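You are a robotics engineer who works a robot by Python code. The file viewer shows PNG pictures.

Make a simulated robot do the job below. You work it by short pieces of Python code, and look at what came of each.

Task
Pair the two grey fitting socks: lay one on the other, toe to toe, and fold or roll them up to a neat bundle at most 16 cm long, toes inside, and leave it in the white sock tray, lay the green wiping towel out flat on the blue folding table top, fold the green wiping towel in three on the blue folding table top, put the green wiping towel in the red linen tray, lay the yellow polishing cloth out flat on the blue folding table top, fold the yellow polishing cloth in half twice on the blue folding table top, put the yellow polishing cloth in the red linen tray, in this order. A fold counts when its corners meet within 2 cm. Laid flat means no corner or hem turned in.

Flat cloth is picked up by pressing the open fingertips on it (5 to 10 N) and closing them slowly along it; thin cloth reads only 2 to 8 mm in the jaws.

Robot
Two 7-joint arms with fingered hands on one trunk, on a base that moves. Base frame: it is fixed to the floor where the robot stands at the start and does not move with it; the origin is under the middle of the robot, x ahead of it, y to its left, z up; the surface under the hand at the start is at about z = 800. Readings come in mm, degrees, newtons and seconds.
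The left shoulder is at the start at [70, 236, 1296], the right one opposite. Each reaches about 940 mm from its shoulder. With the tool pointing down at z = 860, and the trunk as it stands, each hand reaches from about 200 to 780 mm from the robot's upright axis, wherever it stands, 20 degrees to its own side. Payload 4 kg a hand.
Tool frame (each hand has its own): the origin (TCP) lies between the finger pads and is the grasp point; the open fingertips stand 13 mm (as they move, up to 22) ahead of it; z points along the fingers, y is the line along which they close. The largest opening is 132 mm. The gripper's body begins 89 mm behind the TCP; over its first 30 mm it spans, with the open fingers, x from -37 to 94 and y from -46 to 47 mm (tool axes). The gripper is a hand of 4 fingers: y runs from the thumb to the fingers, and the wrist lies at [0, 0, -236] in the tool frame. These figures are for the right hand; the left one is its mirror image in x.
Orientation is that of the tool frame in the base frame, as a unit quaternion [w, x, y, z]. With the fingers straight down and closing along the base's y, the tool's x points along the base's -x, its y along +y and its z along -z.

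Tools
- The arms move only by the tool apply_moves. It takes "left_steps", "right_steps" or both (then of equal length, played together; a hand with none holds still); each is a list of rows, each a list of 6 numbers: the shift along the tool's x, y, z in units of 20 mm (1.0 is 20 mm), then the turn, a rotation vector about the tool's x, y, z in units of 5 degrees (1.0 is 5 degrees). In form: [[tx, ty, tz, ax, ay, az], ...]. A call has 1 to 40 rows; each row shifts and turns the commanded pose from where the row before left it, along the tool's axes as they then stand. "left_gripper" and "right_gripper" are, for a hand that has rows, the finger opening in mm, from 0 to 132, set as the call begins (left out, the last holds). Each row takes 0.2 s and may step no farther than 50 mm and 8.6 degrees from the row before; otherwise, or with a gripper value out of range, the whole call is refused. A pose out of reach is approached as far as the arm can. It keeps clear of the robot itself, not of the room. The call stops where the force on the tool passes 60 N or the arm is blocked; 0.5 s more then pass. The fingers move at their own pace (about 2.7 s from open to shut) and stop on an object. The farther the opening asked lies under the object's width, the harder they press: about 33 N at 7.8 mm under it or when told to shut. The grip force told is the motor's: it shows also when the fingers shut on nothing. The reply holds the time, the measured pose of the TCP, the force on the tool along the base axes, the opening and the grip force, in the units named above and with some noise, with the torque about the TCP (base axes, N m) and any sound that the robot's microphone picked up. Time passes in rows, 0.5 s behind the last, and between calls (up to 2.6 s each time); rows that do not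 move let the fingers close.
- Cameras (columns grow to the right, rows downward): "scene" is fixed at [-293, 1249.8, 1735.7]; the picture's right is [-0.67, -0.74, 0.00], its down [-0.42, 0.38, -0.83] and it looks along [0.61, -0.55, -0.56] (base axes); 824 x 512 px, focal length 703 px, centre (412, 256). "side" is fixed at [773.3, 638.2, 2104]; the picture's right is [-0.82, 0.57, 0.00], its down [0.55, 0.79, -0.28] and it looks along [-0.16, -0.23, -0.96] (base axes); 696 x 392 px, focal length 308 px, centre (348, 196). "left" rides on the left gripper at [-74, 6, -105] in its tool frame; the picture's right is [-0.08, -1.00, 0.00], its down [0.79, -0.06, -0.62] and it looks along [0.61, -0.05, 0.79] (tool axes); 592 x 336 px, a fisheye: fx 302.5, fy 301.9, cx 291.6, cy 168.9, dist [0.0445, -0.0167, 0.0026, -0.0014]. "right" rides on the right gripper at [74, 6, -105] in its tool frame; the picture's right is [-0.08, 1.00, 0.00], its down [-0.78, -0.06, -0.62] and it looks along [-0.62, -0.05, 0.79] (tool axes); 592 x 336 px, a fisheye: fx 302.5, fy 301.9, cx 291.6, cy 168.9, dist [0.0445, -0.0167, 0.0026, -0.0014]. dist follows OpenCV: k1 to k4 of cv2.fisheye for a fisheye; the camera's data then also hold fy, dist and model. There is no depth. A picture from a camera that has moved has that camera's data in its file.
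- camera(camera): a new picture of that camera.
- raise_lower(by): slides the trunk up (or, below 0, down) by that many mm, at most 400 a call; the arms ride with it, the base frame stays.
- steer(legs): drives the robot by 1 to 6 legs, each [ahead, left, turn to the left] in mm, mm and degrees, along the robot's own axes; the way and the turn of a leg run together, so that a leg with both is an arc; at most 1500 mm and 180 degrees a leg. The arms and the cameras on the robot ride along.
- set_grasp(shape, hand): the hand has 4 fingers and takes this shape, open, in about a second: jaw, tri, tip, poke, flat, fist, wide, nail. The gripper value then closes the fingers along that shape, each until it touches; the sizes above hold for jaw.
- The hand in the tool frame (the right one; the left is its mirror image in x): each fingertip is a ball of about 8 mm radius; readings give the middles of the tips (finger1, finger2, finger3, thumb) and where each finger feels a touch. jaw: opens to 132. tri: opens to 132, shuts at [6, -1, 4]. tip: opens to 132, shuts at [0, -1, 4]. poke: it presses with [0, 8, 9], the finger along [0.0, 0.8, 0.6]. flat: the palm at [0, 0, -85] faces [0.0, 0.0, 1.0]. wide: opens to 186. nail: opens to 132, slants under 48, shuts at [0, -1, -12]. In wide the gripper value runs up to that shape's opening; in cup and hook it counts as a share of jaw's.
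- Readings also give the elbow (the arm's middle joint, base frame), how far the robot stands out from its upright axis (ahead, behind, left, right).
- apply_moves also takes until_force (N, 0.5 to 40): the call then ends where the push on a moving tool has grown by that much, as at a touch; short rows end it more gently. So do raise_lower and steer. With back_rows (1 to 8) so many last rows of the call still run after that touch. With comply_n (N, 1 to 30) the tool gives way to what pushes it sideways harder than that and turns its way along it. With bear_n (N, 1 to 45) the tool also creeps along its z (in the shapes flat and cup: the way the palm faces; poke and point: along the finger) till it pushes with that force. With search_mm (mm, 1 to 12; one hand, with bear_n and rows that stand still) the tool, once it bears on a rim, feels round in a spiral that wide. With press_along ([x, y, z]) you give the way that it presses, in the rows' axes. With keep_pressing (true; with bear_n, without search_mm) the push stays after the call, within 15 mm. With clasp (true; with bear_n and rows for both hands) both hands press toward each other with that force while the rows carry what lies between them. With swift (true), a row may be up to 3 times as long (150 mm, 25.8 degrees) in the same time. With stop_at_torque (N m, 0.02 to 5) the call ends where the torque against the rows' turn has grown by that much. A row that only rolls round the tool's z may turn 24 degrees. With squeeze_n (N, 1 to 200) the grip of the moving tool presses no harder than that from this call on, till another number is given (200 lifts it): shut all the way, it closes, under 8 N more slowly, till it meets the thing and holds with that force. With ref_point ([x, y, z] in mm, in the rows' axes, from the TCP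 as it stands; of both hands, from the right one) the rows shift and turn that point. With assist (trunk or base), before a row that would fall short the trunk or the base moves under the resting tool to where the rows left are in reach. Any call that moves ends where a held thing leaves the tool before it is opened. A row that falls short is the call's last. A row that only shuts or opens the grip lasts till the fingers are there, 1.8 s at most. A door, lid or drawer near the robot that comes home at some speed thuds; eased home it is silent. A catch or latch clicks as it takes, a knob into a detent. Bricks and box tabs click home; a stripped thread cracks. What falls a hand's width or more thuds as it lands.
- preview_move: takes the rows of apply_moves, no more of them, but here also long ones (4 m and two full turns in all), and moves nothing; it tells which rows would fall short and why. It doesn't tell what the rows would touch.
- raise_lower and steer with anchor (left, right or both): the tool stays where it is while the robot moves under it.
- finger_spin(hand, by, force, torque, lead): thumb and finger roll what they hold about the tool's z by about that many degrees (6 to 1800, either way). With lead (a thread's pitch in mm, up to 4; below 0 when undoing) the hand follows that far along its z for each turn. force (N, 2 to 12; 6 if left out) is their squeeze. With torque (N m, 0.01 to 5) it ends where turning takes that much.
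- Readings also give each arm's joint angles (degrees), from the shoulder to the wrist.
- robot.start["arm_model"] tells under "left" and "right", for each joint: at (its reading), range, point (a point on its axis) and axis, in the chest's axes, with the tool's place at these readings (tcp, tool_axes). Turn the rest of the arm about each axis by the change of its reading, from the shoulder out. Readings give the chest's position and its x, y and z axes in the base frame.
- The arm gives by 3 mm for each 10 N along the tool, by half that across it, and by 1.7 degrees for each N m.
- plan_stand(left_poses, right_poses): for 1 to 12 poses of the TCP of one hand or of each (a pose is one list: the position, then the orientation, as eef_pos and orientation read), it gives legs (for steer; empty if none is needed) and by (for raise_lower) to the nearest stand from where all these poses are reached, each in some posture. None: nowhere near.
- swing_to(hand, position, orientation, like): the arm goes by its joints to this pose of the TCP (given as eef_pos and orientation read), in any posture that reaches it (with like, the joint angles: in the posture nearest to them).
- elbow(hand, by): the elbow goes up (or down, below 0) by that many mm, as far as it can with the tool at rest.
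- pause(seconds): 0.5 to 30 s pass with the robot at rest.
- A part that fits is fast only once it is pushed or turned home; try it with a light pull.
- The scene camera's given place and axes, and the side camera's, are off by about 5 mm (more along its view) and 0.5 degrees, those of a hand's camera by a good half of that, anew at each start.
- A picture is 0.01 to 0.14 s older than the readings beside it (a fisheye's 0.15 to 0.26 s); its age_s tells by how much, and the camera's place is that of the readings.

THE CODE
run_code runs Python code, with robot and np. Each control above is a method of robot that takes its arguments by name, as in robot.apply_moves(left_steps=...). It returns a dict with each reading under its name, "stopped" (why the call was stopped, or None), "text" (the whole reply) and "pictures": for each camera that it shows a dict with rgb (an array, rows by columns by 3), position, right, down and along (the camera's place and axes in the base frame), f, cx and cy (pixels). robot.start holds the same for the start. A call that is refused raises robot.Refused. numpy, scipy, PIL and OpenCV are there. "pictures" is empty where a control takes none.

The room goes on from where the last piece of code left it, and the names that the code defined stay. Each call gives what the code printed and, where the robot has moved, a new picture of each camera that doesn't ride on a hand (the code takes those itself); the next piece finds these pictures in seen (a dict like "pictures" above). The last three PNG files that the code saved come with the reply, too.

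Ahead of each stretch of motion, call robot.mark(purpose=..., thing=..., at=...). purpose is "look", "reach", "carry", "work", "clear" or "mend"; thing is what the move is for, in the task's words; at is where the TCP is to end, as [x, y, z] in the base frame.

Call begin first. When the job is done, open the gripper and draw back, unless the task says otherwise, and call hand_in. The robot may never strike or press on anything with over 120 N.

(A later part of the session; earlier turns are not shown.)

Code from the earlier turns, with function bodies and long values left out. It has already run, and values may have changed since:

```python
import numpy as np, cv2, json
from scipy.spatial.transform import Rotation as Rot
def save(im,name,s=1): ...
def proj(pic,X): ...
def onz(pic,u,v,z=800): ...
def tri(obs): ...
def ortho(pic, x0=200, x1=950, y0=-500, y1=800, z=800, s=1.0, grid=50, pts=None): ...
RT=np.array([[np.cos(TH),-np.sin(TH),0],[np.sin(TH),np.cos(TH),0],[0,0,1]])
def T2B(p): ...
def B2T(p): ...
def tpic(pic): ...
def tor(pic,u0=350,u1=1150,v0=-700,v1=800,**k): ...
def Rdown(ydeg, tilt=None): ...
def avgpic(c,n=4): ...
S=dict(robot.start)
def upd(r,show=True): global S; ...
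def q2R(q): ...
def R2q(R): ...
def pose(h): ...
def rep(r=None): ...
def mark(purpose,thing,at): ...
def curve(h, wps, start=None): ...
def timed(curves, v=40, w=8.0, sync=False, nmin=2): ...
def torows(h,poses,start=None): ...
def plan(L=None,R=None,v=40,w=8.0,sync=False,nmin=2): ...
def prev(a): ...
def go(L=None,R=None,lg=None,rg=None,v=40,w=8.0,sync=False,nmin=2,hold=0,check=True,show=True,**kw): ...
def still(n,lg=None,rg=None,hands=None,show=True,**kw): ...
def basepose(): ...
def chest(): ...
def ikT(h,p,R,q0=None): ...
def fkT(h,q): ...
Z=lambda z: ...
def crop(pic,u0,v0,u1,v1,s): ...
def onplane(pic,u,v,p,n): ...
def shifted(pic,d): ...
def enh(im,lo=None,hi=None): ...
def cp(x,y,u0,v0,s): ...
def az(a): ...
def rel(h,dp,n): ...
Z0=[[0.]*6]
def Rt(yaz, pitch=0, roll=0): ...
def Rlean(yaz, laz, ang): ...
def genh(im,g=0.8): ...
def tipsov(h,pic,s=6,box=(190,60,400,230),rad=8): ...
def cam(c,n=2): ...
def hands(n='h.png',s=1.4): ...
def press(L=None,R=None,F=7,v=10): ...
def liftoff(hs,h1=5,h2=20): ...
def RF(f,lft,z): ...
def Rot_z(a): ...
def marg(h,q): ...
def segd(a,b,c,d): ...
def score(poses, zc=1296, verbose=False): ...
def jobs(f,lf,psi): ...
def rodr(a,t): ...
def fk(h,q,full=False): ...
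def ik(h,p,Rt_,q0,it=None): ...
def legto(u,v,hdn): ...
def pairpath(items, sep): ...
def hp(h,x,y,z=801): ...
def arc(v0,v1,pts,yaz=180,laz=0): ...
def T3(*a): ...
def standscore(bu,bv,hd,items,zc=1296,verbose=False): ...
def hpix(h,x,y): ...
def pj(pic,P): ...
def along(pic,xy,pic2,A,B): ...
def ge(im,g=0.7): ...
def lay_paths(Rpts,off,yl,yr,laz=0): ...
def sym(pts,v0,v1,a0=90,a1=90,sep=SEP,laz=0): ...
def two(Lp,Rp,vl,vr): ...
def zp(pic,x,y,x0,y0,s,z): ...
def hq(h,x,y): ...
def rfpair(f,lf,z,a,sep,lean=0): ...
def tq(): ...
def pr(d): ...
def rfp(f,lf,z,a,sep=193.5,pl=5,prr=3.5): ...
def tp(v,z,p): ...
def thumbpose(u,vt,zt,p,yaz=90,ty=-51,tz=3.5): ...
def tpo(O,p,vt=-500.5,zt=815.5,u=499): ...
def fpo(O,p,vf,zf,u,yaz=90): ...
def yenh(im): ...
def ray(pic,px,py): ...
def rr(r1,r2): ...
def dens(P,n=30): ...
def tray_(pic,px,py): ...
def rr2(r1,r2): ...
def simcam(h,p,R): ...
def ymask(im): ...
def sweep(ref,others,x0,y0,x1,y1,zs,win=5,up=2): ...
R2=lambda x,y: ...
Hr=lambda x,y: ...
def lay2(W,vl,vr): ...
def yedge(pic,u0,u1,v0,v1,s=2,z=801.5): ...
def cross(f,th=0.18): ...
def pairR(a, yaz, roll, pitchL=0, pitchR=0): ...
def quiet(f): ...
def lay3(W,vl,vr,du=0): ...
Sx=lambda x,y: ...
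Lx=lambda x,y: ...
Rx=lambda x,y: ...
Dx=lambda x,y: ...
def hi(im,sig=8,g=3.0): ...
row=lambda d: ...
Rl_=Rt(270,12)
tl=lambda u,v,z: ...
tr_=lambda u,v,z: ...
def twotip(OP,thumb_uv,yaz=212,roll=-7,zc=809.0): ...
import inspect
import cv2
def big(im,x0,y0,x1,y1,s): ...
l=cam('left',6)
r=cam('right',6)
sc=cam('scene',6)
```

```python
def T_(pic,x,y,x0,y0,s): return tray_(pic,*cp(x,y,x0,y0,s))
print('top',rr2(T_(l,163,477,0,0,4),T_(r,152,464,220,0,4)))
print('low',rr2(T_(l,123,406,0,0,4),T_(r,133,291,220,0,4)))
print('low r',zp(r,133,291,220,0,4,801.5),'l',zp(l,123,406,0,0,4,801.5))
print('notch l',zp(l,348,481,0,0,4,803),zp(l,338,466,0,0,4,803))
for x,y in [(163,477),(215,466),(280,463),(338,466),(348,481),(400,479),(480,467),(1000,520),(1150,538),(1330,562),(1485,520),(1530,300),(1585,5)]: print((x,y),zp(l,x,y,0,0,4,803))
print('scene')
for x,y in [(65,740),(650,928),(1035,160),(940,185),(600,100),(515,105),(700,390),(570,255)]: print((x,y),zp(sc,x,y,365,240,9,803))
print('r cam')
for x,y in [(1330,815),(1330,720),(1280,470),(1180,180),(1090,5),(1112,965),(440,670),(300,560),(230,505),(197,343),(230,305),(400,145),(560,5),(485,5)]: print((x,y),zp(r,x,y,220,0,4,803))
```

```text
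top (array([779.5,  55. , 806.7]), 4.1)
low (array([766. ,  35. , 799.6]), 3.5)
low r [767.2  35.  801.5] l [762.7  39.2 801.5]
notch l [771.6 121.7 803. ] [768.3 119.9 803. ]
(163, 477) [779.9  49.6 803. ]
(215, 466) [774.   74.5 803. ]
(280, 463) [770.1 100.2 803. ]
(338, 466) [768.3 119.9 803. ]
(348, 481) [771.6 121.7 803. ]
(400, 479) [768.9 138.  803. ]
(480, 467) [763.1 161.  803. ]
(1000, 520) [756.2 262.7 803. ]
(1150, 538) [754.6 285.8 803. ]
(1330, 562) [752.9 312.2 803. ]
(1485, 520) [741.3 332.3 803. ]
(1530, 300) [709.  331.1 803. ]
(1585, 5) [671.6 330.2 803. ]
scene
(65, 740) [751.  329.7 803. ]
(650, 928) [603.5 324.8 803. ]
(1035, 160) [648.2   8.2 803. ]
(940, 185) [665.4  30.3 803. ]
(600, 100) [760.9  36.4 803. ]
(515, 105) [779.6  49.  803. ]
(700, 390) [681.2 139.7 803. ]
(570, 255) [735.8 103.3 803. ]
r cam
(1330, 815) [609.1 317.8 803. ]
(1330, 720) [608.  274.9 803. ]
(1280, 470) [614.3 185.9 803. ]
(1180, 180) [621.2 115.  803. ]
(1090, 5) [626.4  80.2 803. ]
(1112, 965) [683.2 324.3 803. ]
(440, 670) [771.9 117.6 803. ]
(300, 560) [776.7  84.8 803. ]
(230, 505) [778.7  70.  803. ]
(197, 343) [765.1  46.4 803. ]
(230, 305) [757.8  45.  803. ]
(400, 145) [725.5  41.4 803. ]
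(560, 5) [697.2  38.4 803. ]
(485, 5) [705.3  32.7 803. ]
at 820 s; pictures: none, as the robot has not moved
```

```python
print(S['right_fingertips'],S['left_fingertips'])
Rf=Rt(146,0,-24)
print(Rf.round(2))
for nm,t in zip(['f1','f2','f3','th'],S['right_fingertips']): print(nm,(Rf@np.array(t)).round(1))
print('cam',(Rf@np.array([74,6,-105])).round(0))
```

```text
[[22.7, 25.9, 4.7], [0.8, 25.9, 5.5], [-23.0, 25.8, 6.1], [-0.5, -27.5, 4.6]] [[-23.1, 25.9, 5.1], [0.8, 25.9, 4.4], [22.6, 26.3, 4.7], [0.3, -28.2, 3.6]]
[[-0.51 -0.83  0.23]
 [-0.76  0.56  0.34]
 [-0.41  0.   -0.91]]
f1 [-32.   -1.1 -13.5]
f2 [-20.6  15.7  -5.3]
f3 [-8.3 33.9  3.8]
th [ 24.1 -13.4  -4. ]
cam [-67. -88.  66.]
at 820 s; pictures: none, as the robot has not moved
```

```python
f1=np.array([22.7,25.9,4.7])
fp=lambda u,v,z,R=Rf:np.array([u,v,z])-R@f1
mark('mend','yellow polishing cloth',fp(774,63,811))
r_=go(L=[(tl(735,315,818),Rl_)],R=[(fp(772,63,835),Rf),(fp(774,63,820),Rf)],v=20,hold=1,show=False)
for i in range(3):
    r_=still(3,hands=['left'],bear_n=8,keep_pressing=True,show=False)
    if S['left_contact_force'][2]>5: break
rep(r_)
r=cam('right',3);l=cam('left',2)
save(genh(big(r['rgb'],180,0,440,200,5),0.7),'a.png',1)
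p,R=pose('right');print('f1',p+R@np.array(S['right_fingertips'][0]))
save(tor(r,700,820,0,140,s=7,z=803,grid=10),'b.png',1)
```

```text
t 822.9 stopped: None
   > left_mean force: [-0.11, 0.45, 1.56]
   > left_still pressing with: 8
   > right_mean force: [0.01, -0.22, 0.08]
   > left joints allow a turn about the tool's z of: [270.0, -120.0]
   > stops so far: 1, the hardest at 92 N
  left [733.4 287.5 822.4] yaz 269.9 z [ 0.   -0.21 -0.98] F [0.  0.9 6. ] open 36.6 grip 0.1 q [84, 4, -115, 75, -52, 4, 74]
  right [805.8  65.5 833.5] yaz 146.0 z [ 0.23  0.34 -0.91] F [-0.   0.9 -0.5] open 34.1 grip 0.1 q [73, 53, -96, 82, -47, 4, -29]
f1 [773.8154539   64.33106044 819.89394532]
at 823 s; pictures: scene, side, a.png, b.png
```

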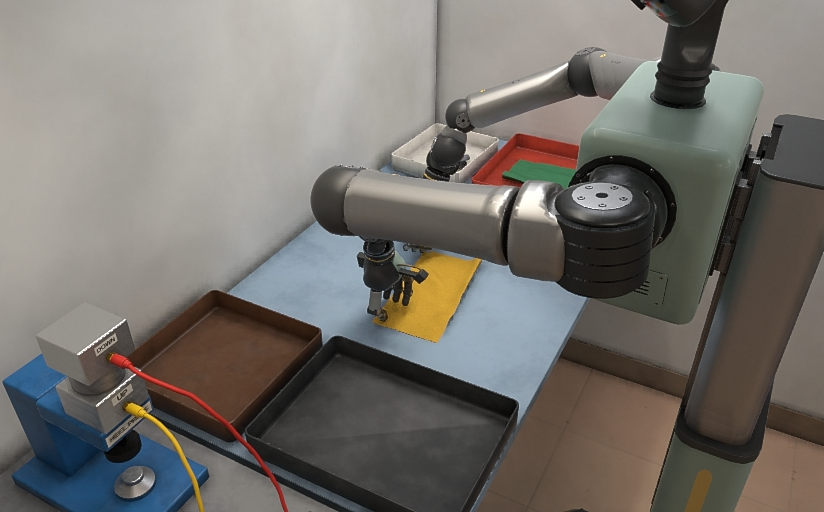

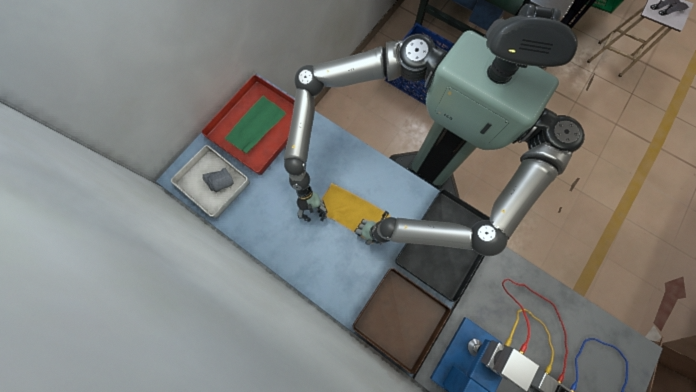

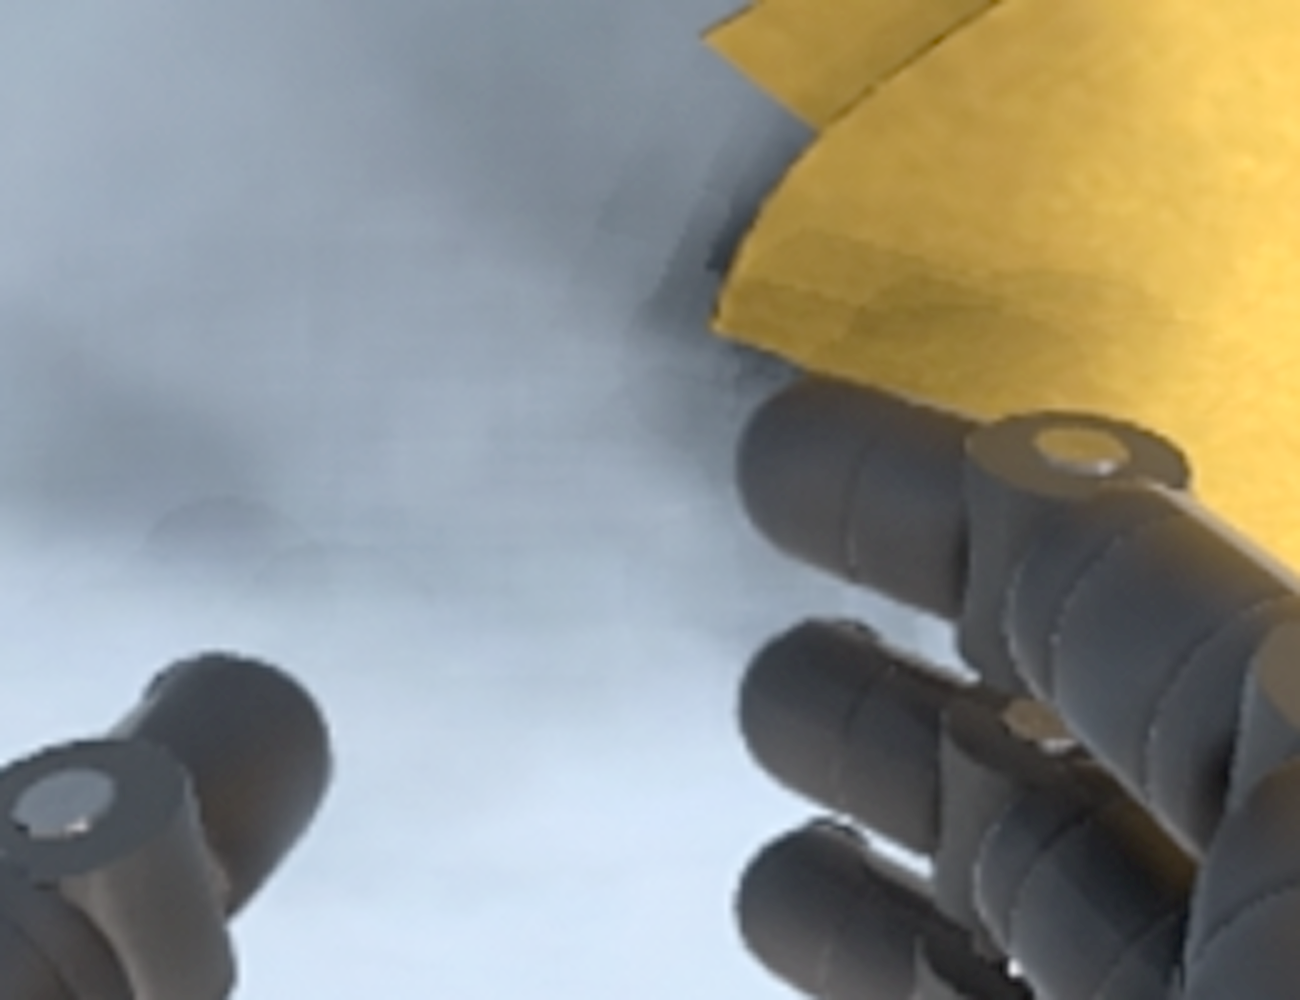

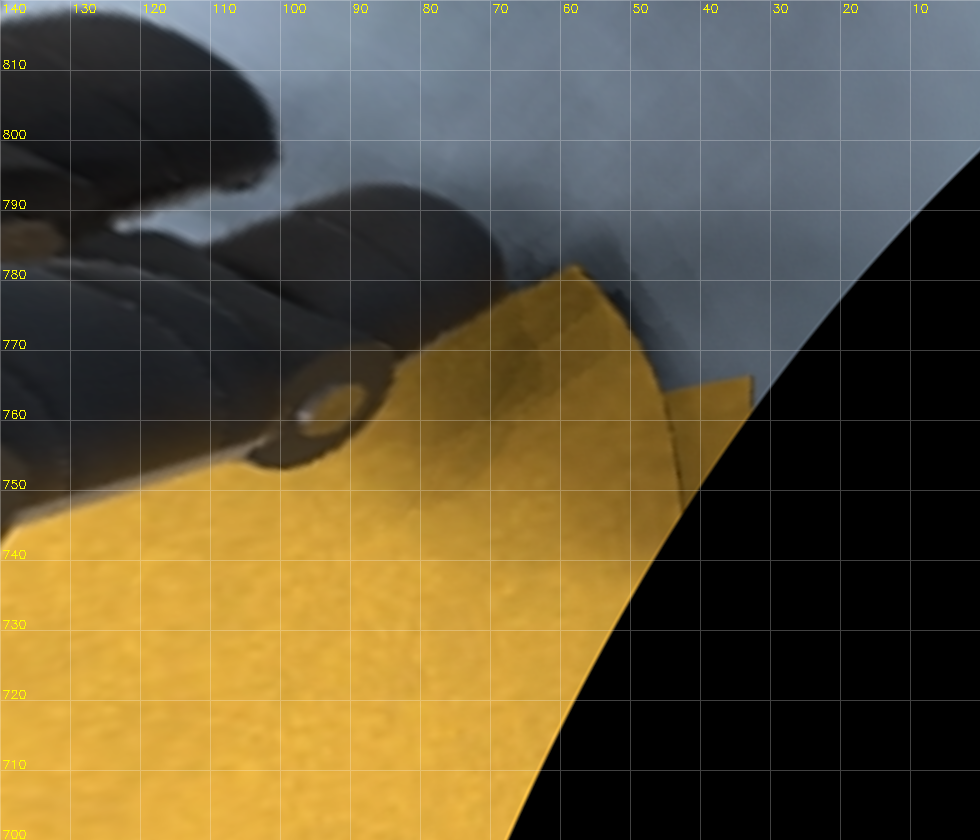

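```python
c=zp(r,835,478,180,0,5,819.9);print('f1 by camera',c)
print('top corner at z=810',zp(r,712,328,180,0,5,810),'low',zp(r,700,38,180,0,5,801.5), zp(r,818,133,180,0,5,801.5))
print('hem',zp(r,800,372,180,0,5,805))
```

```text
f1 by camera [775.8  63.5 819.9]
top corner at z=810 [779.   51.9 810. ] low [766.9  33.6 801.5] [764.4  46.4 801.5]
hem [778.   65.2 805. ]
at 823 s; pictures: none, as the robot has not moved
```

```python
mark('mend','yellow polishing cloth',fp(764,50,811))
r_=go(R=[(fp(771.5,62.5,812.5),Rf)],v=6,show=False)
for i in range(3):
    r_=still(3,hands=['right'],bear_n=3,show=False)
    if S['right_contact_force'][2]>2: break
rep(r_)
p,R=pose('right');print('f1',p+R@np.array(S['right_fingertips'][0]))
r0=cam('right',2)
r_=upd(robot.apply_moves(right_steps=rel('right',(-7,-13,0),8)+Z0,bear_n=3),True)
p,R=pose('right');print('f1',p+R@np.array(S['right_fingertips'][0]))
r=cam('right',3);l=cam('left',3)
save(np.hstack([tor(r0,700,820,0,140,s=6,z=803,grid=10),tor(r,700,820,0,140,s=6,z=803,grid=10)]),'b.png',1)
save(hi(big(l['rgb'],0,0,420,190,4),14,2),'a.png',1)
```

```text
t 825.2 stopped: None
   > left_mean force: [-0.79, 0.93, 8.47]
   > left_still pressing with: 8
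   > right_mean force: [-0.06, -0.48, 1.64]
   > right_touch: [[28.4, 25.4, 14.0], -, -, -]
   > right joints allow a turn about the tool's z of: [220.0, -160.0]
   > stops so far: 1, the hardest at 92 N
  left [733.6 286.9 822.7] yaz 269.8 z [ 0.   -0.2  -0.98] F [-0.8  1.4  9.3] open 35.2 grip 0.1 q [84, 4, -115, 74, -52, 4, 74]
  right [803.3  62.2 824.3] yaz 146.2 z [ 0.22  0.34 -0.91] F [ 0.2 -0.5  4.3] open 34.2 grip 0.1 q [72, 53, -97, 81, -46, 4, -30]
f1 [772.24558569  60.259682   810.78477912]
t 827.5 stopped: None
   > left_still pressing with: 8
   > right_touch: [[28.3, 26.1, 13.5], -, -, -]
   > right joints allow a turn about the tool's z of: [220.0, -160.0]
   > stops so far: 1, the hardest at 92 N
  left [733.7 287.2 822.4] yaz 269.8 z [-0.   -0.21 -0.98] F [-1.1 -0.4  9.1] open 35.9 grip 0.1 q [84, 4, -115, 74, -52, 5, 73]
  right [799.5  51.6 825.2] yaz 145.9 z [ 0.23  0.34 -0.91] F [1.  2.3 6. ] open 34.1 grip 0.1 q [72, 54, -96, 81, -46, 5, -31]
f1 [766.71392599  50.00715271 811.68191819]
at 828 s; pictures: scene, side, b.png, a.png
```

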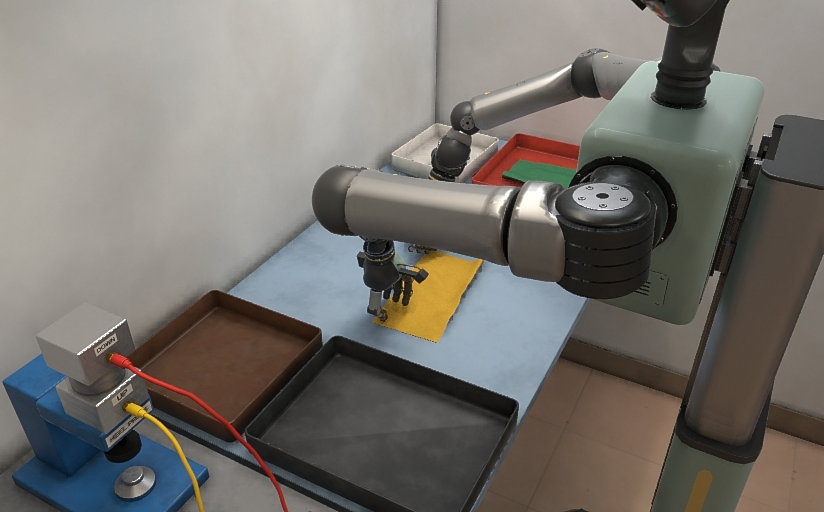

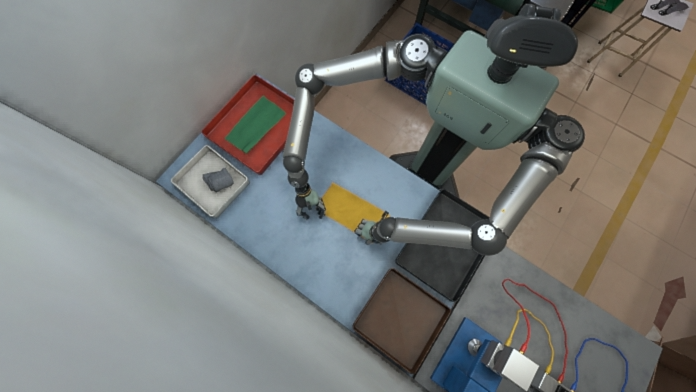

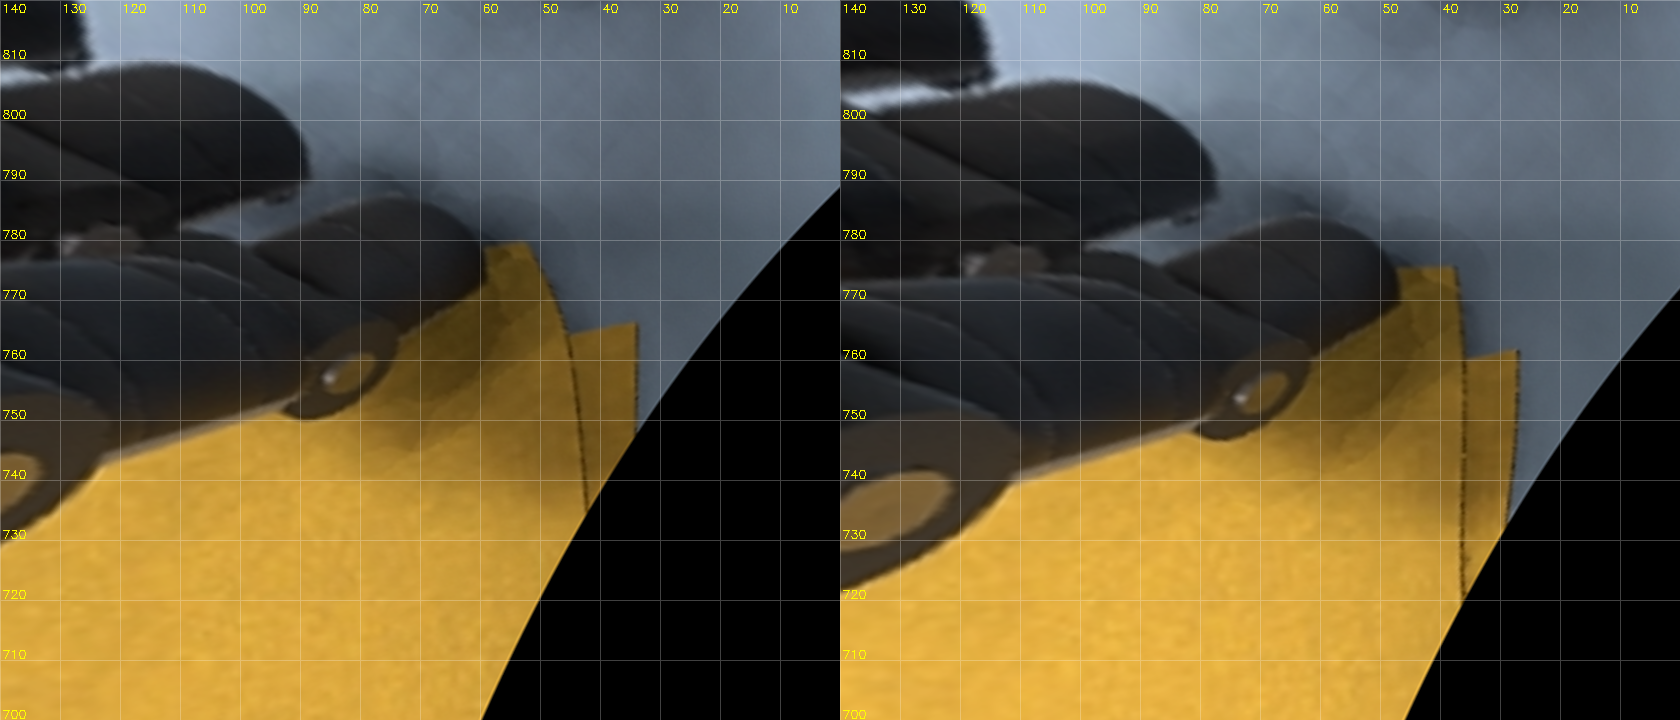

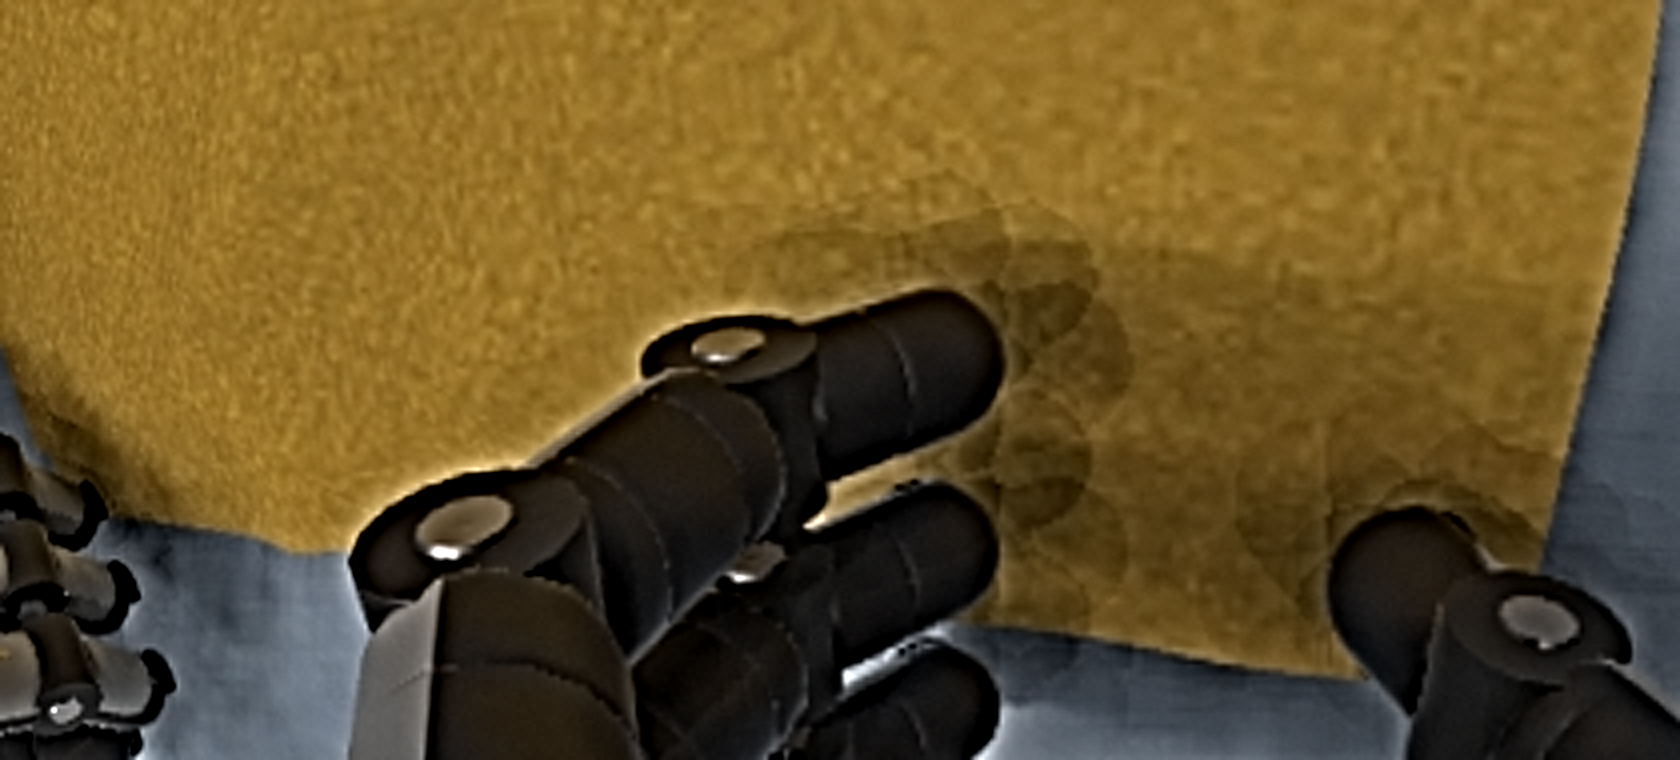

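```python
mark('mend','yellow polishing cloth',fp(766,40,811))
r0=r
r_=upd(robot.apply_moves(right_steps=rel('right',(-1,-10,0),7)+Z0*2,bear_n=3),True)
p,R=pose('right');print('f1',p+R@np.array(S['right_fingertips'][0]))
r=cam('right',3);l=cam('left',3);sc=cam('scene',4)
save(np.hstack([tor(r0,700,820,0,140,s=6,z=803,grid=10),tor(r,700,820,0,140,s=6,z=803,grid=10)]),'b.png',1)
save(hi(big(l['rgb'],0,0,420,190,4),14,2),'a.png',1)
save(hi(big(sc['rgb'],365,240,495,350,9),18,2),'c.png',1)
```

```text
t 829.8 stopped: None
   > left_mean force: [-0.29, 0.75, 8.7]
   > left_still pressing with: 8
   > right_mean force: [-0.82, 1.98, 5.68]
   > right_touch: [[27.8, 25.9, 13.8], -, -, -]
   > right joints allow a turn about the tool's z of: [220.0, -160.0]
   > stops so far: 1, the hardest at 92 N
  left [733.5 287.4 821.1] yaz 269.8 z [-0.   -0.21 -0.98] F [-0.5  0.8  9.9] open 37.4 grip 0.0 q [84, 4, -115, 74, -52, 4, 73]
  right [796.8  42.  823.6] yaz 146.0 z [ 0.23  0.34 -0.91] F [0.5 1.5 3.6] open 34.2 grip 0.1 q [72, 55, -96, 81, -47, 6, -32]
f1 [762.86636482  41.47907071 809.84036559]
at 830 s; pictures: scene, side, b.png, a.png, c.png
```

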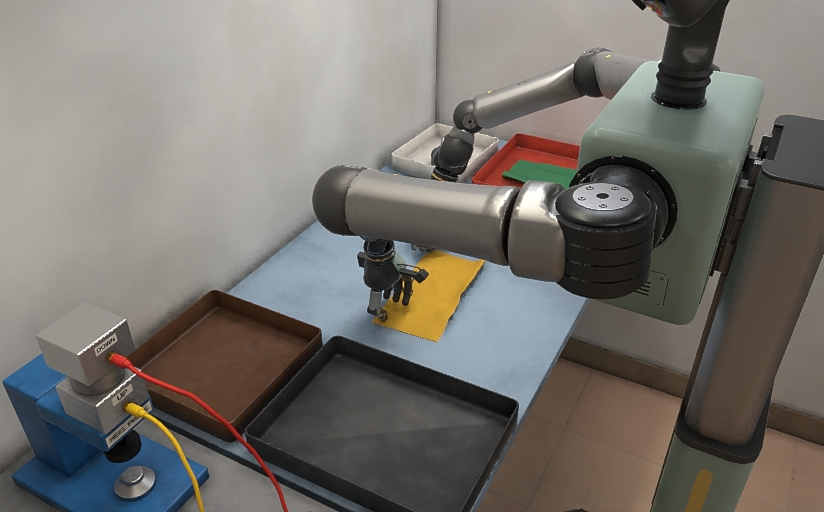

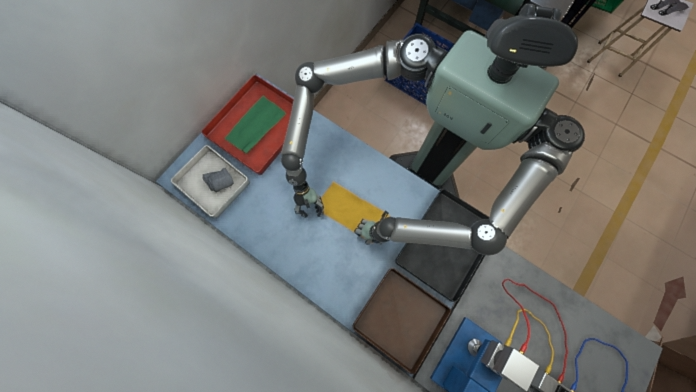

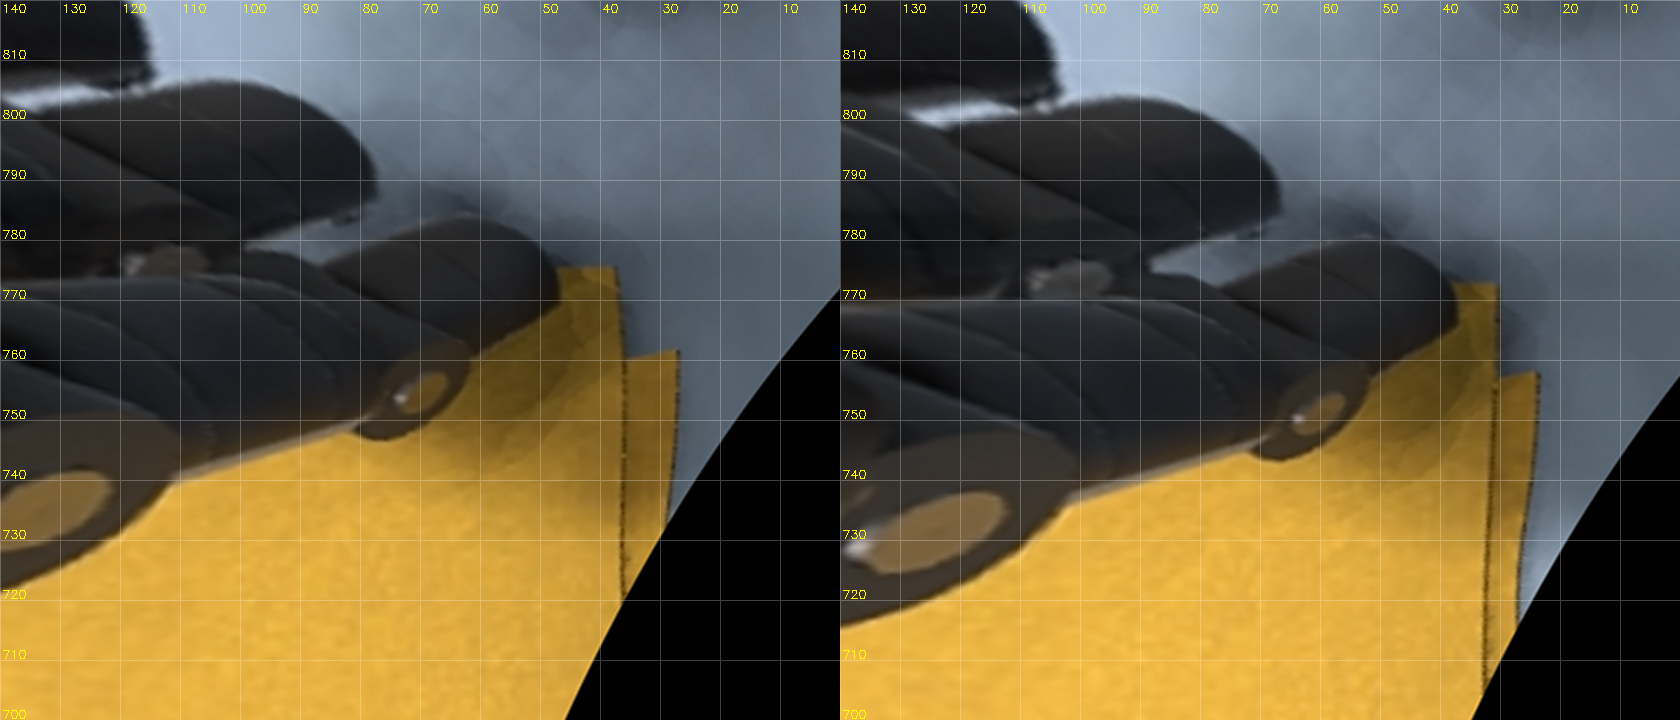

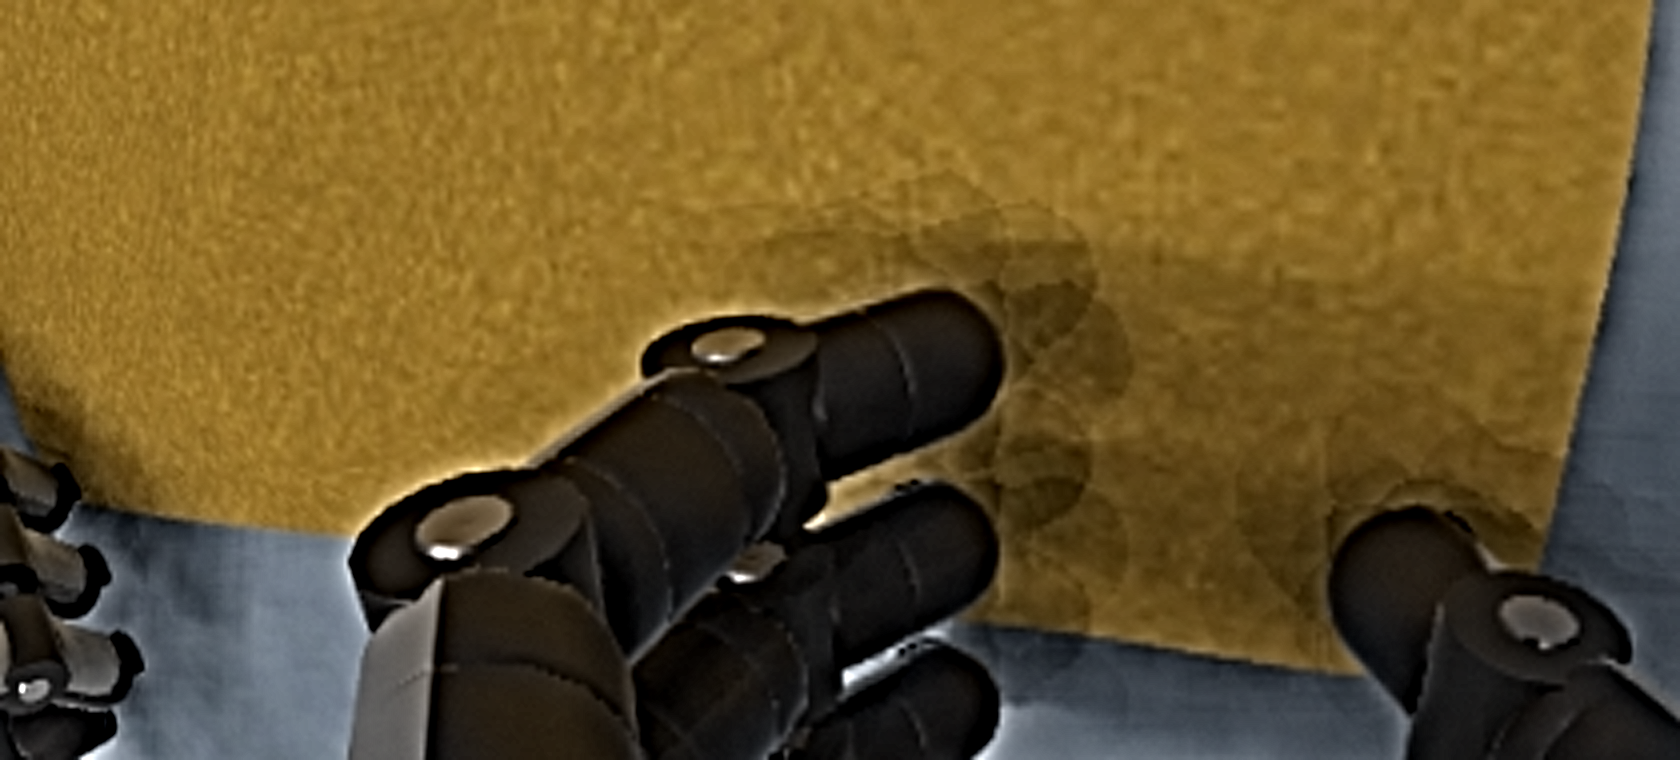

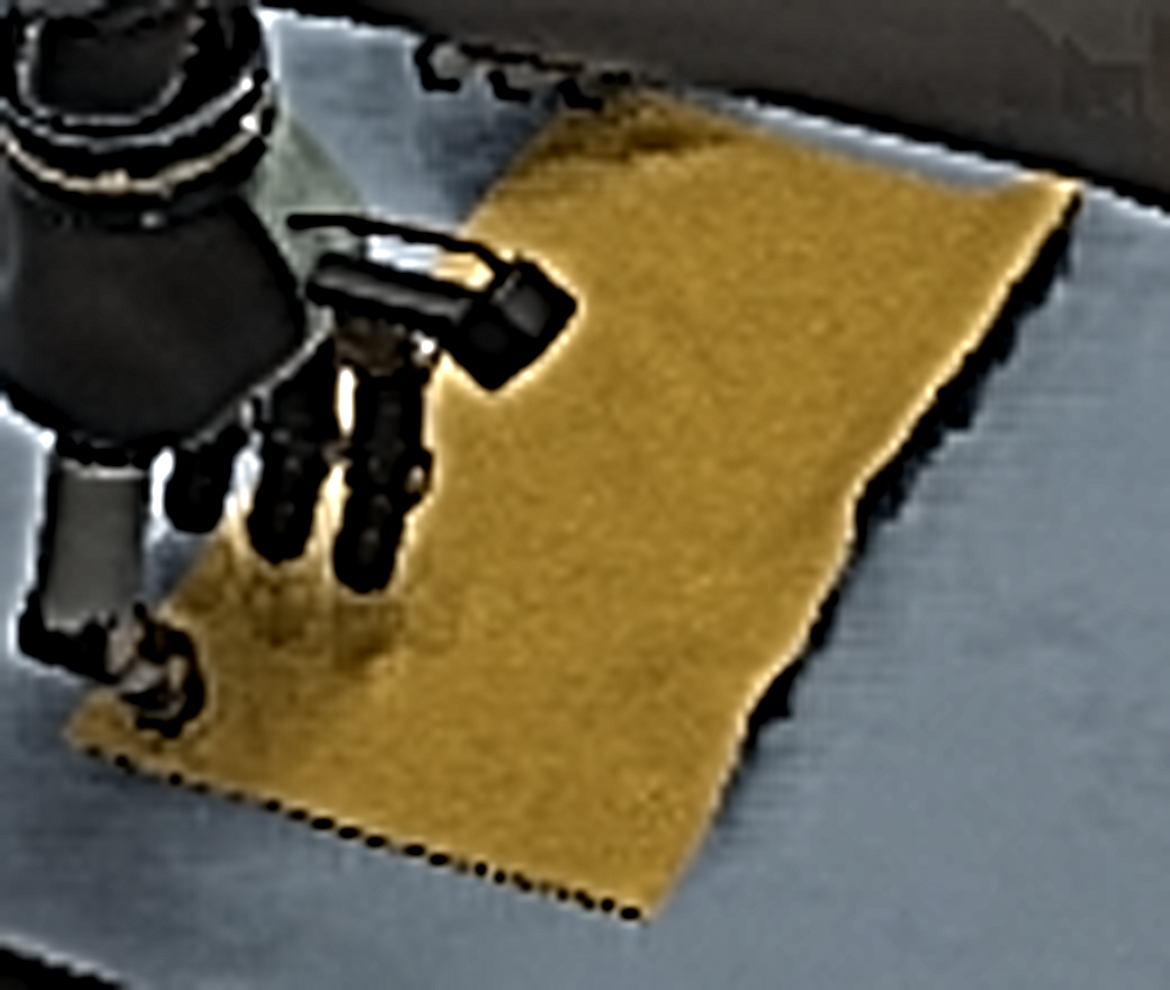

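```python
print(basepose())
def P7(p,R):
    q=Rot.from_matrix(RT@R).as_quat();return [float(x) for x in np.r_[T2B(p),q[3],q[:3]]]
Lp=[P7((723,177,815),Rt(90)),P7((723,177,990),Rt(90))];Rp=[P7((636,175,815),Rt(90)),P7((636,175,990),Rt(90))]
print(robot.plan_stand(left_poses=Lp,right_poses=Rp)['text'][:600])
a=plan([((735,287,870),Rl_),((745,240,880),Rt(180)),((723,177,860),Rt(90)),((723,177,825),Rt(90))],[((790,45,870),Rf),((640,120,880),Rt(110)),((636,175,860),Rt(90)),((636,175,825),Rt(90))],40,8,True)
print(prev(a))
sd=cam('side',3)
save(tor(sd,-900,500,-900,900,s=0.6,z=0,grid=200),'a.png',1)
print([ (k,S[k]) for k in S if 'stand' in k or 'out' in k])
```

```text
(array([199.3, 358. ]), -0.8999999999999986)
legs: [[75.0, -75.0, 0.0]]
by: 0.0
left hand would fall short: row 22, 25 (row 22: joint 2 at its end (1 is at the shoulder); short by 7.0 mm and 8.0 degrees; the last pose is in reach with the trunk moved by -150.0 mm; with assist the robot looks for a place from which the rows are in reach)
left fingertips at the last pose, as now bent (base frame): [[633.0, 445.0, 818.0], [611.0, 437.0, 818.0], [589.0, 429.0, 818.0], [629.0, 386.0, 820.0]]
right fingertips at the last pose, as now bent (base frame): [[508.0, 397.0, 817.0], [530.0, 404.0, 816.0], [551.0, 412.0, 816.0], [548.0, 355.0, 818.0]]
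False
[('stands out', [654.0, 288.0, 306.0, 573.0]), ("right joints allow a turn about the tool's z of", [220.0, -160.0]), ("left joints allow a turn about the tool's z of", [270.0, -120.0])]
at 830 s; pictures: scene, side, a.png
```

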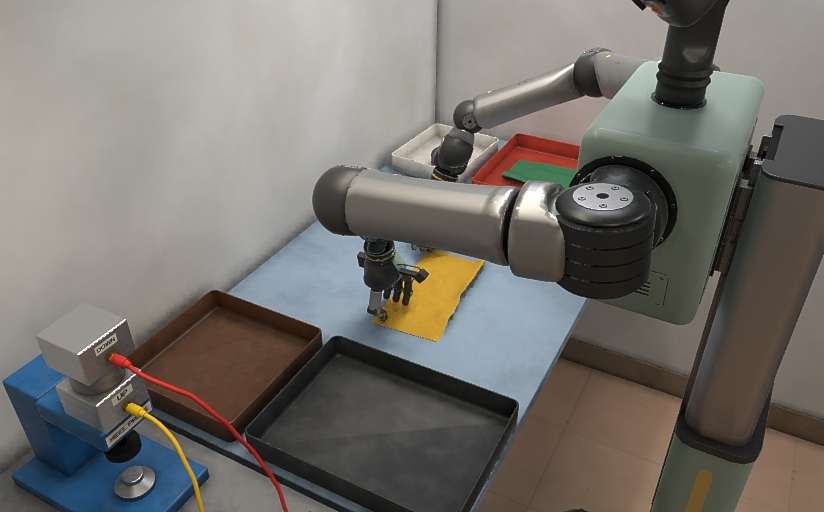

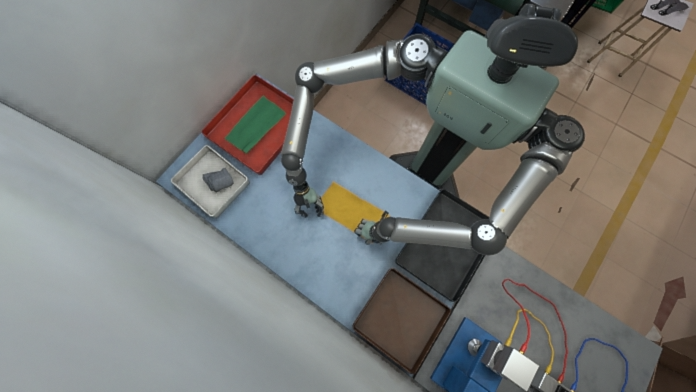

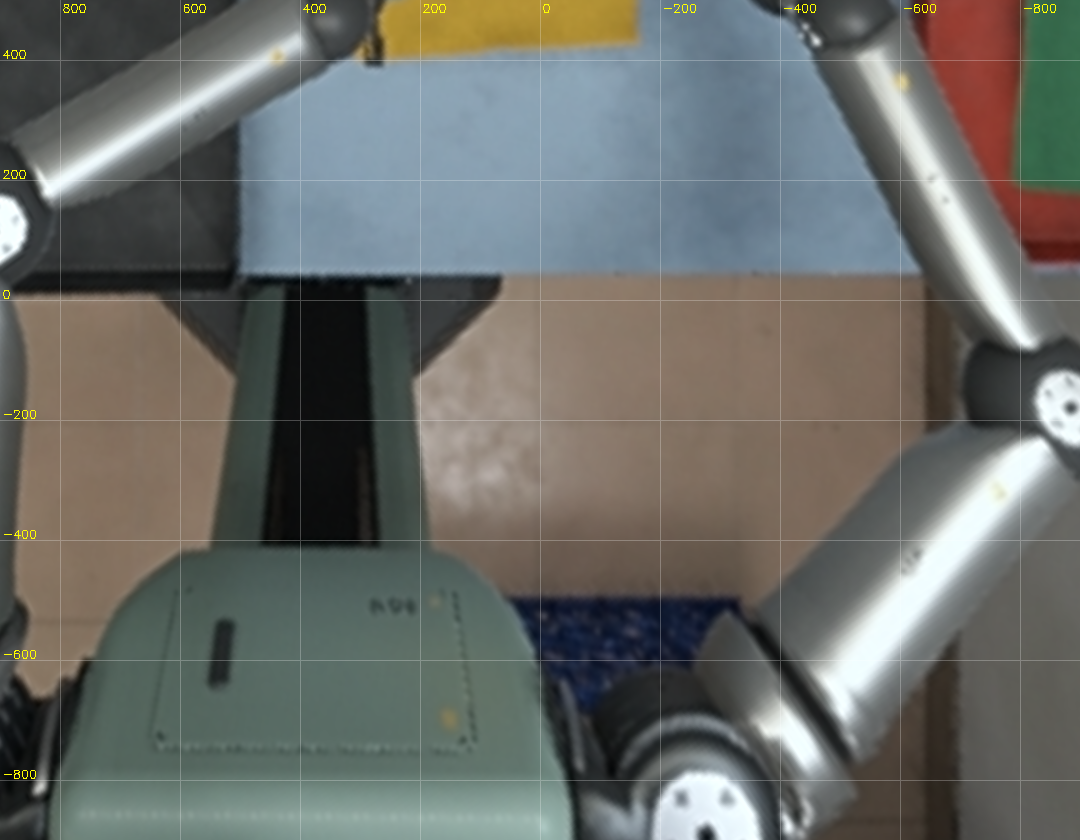

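```python
mark('reach','yellow polishing cloth',(723,177,870))
pl,Rl0=pose('left');pr_,Rr0=pose('right')
Lw=[(pl+Z(25),Rl0),((745,305,872),Rt(200)),((735,325,875),Rt(120)),((723,327,875),Rt(90))]
Rw=[(pr_+Z(25),Rr0),((720,120,880),Rt(125,0,-8)),((640,250,878),Rt(95)),((634,325,875),Rt(90))]
a=plan(Lw,Rw,40,8,True);print(len(a['left_steps']),prev(a))
```

```text
left hand would fall short: row 24 (row 24: the arm would meet the other arm; short by 2.0 mm and 4.0 degrees; another posture of the arm reaches the last pose; with assist the robot looks for a place from which the rows are in reach)
right hand would fall short: row 22, 23, 24 (row 22: the arm would meet the other arm; short by 19.0 mm and 1.0 degrees; the last pose is in reach with the trunk moved by -50.0 mm; with assist the robot looks for a place from which the rows are in reach)
left fingertips at the last pose, as now bent (base frame): [[581.0, 586.0, 867.0], [560.0, 578.0, 867.0], [538.0, 571.0, 867.0], [578.0, 528.0, 869.0]]
right fingertips at the last pose, as now bent (base frame): [[454.0, 537.0, 867.0], [476.0, 544.0, 866.0], [498.0, 552.0, 866.0], [495.0, 495.0, 868.0]]
25 False
at 830 s; pictures: scene, side
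```

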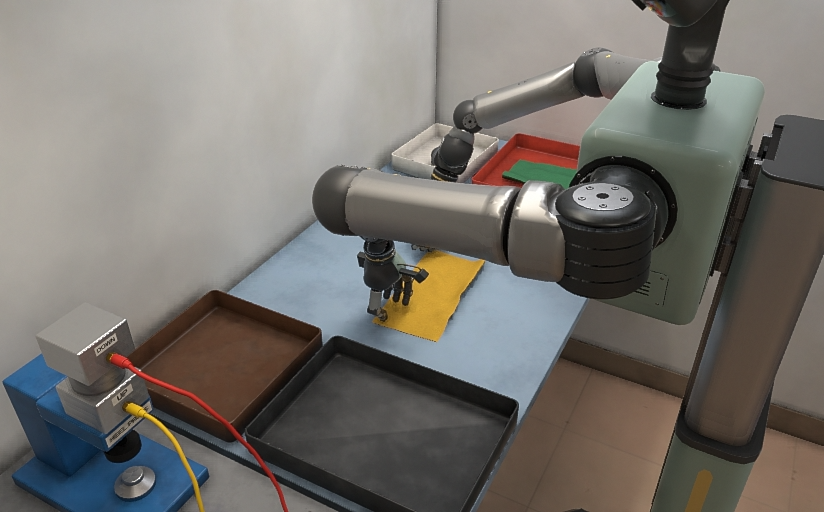

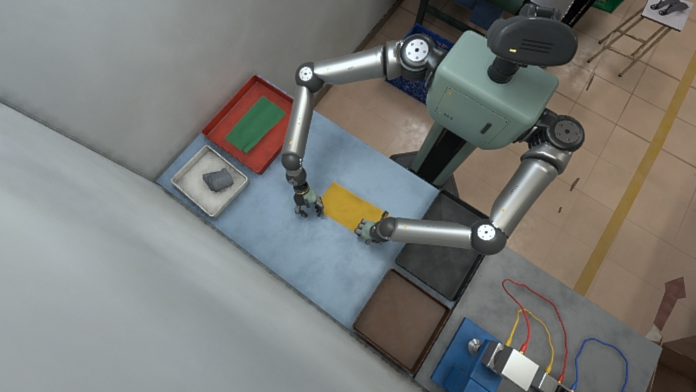

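```python
def tryp(c,a,sep,rollL,rollR,z=870,show=False):
    RL=Rlean(a+90,a+180,rollL);RR=Rlean(a+90,a,rollR)
    c=np.array([c[0],c[1],z],float)
    Lw=[(pl+Z(40),Rl0),(c+(sep/2+40)*az(a)+[0,30,0],Rt((270+a+90)/2)),(c+(sep/2+20)*az(a),RL),(c+sep/2*az(a),RL)]
    Rw=[(pr_+Z(40),Rr0),(c-(sep/2+40)*az(a)-[0,60,0],Rt(a+100)),(c-(sep/2+20)*az(a),RR),(c-sep/2*az(a),RR)]
    x=plan(Lw,Rw,40,8,True)
    t=robot.preview_move(**x)['text']
    ok='every row is in reach' in t
    import re
    return 'OK' if ok else ' | '.join(re.findall(r'(\w+ hand) would fall short: row [\d, ]+\(row \d+: ([^;]*); short by ([\d.]+ mm and [\d.]+)',t) and [f"{m[0][0]}:{m[1][:28]} {m[2]}" for m in re.findall(r'(\w+ hand) would fall short: row [\d, ]+\(row \d+: ([^;]*); short by ([\d.]+ mm and [\d.]+)',t)] or [t[:200]])
for a in [0,30,90]:
    for sep,ro in [(88,0),(88,3),(88,6),(100,0),(110,0)]:
        print(a,sep,ro,tryp((680,340),a,sep,ro,ro))
```

```text
0 88 0 OK
0 88 3 OK
0 88 6 OK
0 100 0 r:the arm would meet the other 20.0 mm and 0.0
0 110 0 l:the arm would meet the other 12.0 mm and 0.0 | r:the arm would meet the other 10.0 mm and 0.0
30 88 0 OK
30 88 3 r:the arm would meet the other 10.0 mm and 0.0
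30 88 6 OK
30 100 0 l:the arm would meet the other 11.0 mm and 0.0 | r:the arm would meet the other 11.0 mm and 0.0
30 110 0 r:the arm would meet the other 10.0 mm and 0.0
90 88 0 OK
90 88 3 OK
90 88 6 OK
90 100 0 OK
90 110 0 OK
at 830 s; pictures: scene, side
```

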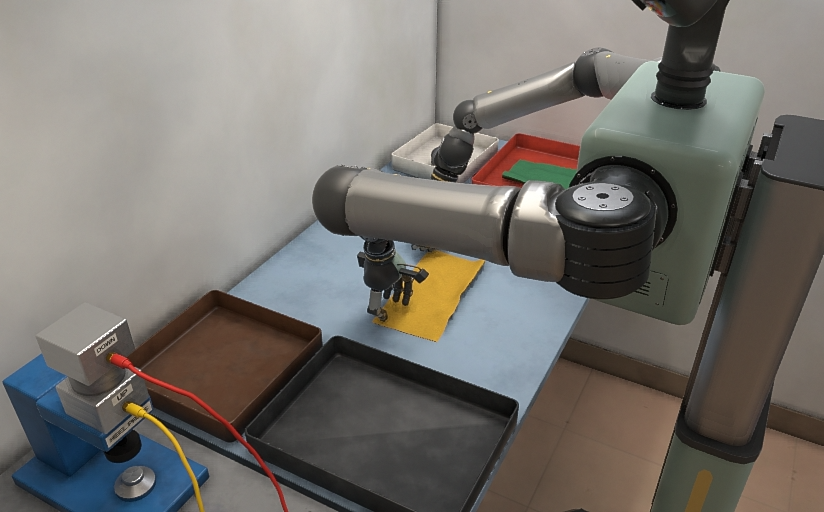

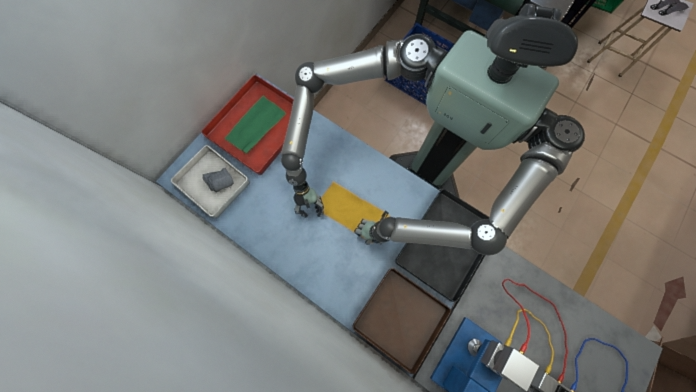

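```python
import re
def minsep(c,a,rollL,rollR,z=870,yL=0,yR=0,pL=0,pR=0):
    RL=Rlean(a+90+yL,a+180,rollL)@Rot.from_euler('x',-pL,degrees=True).as_matrix();RR=Rlean(a+90+yR,a,rollR)@Rot.from_euler('x',-pR,degrees=True).as_matrix()
    c=np.array([c[0],c[1],z],float)
    Lw=[(pl+Z(40),Rl0),(c+100*az(a)+[0,30,0],Rt((270+a+90)/2)),(c+90*az(a),RL)]
    Rw=[(pr_+Z(40),Rr0),(c-100*az(a)-[0,60,0],Rt((146+a+90)/2)),(c-90*az(a),RR)]
    x=plan(Lw,Rw,50,8.5,True);n=len(x['left_steps']);k=40-n
    st=55/k
    x['left_steps']+=[[float(v) for v in np.r_[RL.T@(-st*az(a))/20,0,0,0]]]*k
    x['right_steps']+=[[float(v) for v in np.r_[RR.T@(st*az(a))/20,0,0,0]]]*k
    t=robot.preview_move(**x)['text']
    m=re.findall(r'(\w+) hand would fall short: row ([\d, ]+)\(row \d+: ([^;]*);',t)
    return [(h[0],[round(180-2*st*(int(i)-n)) for i in rows.split(',')][:4],why[:30]) for h,rows,why in m] or t[:60]
for a in [0,30,60,90,180]:
    for ro in [0,4]:
        print(a,ro,minsep((680,350),a,ro,ro))
```

```text
0 0 [('r', [125], 'the arm would meet the other a')]
0 4 every row is in reach
left fingertips at the last pose, as n
30 0 every row is in reach
left fingertips at the last pose, as n
30 4 every row is in reach
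left fingertips at the last pose, as n
60 0 every row is in reach
left fingertips at the last pose, as n
60 4 every row is in reach
left fingertips at the last pose, as n
90 0 every row is in reach
left fingertips at the last pose, as n
90 4 every row is in reach
left fingertips at the last pose, as n
180 0 every row is in reach
left fingertips at the last pose, as n
180 4 every row is in reach
left fingertips at the last pose, as n
at 830 s; pictures: scene, side
```

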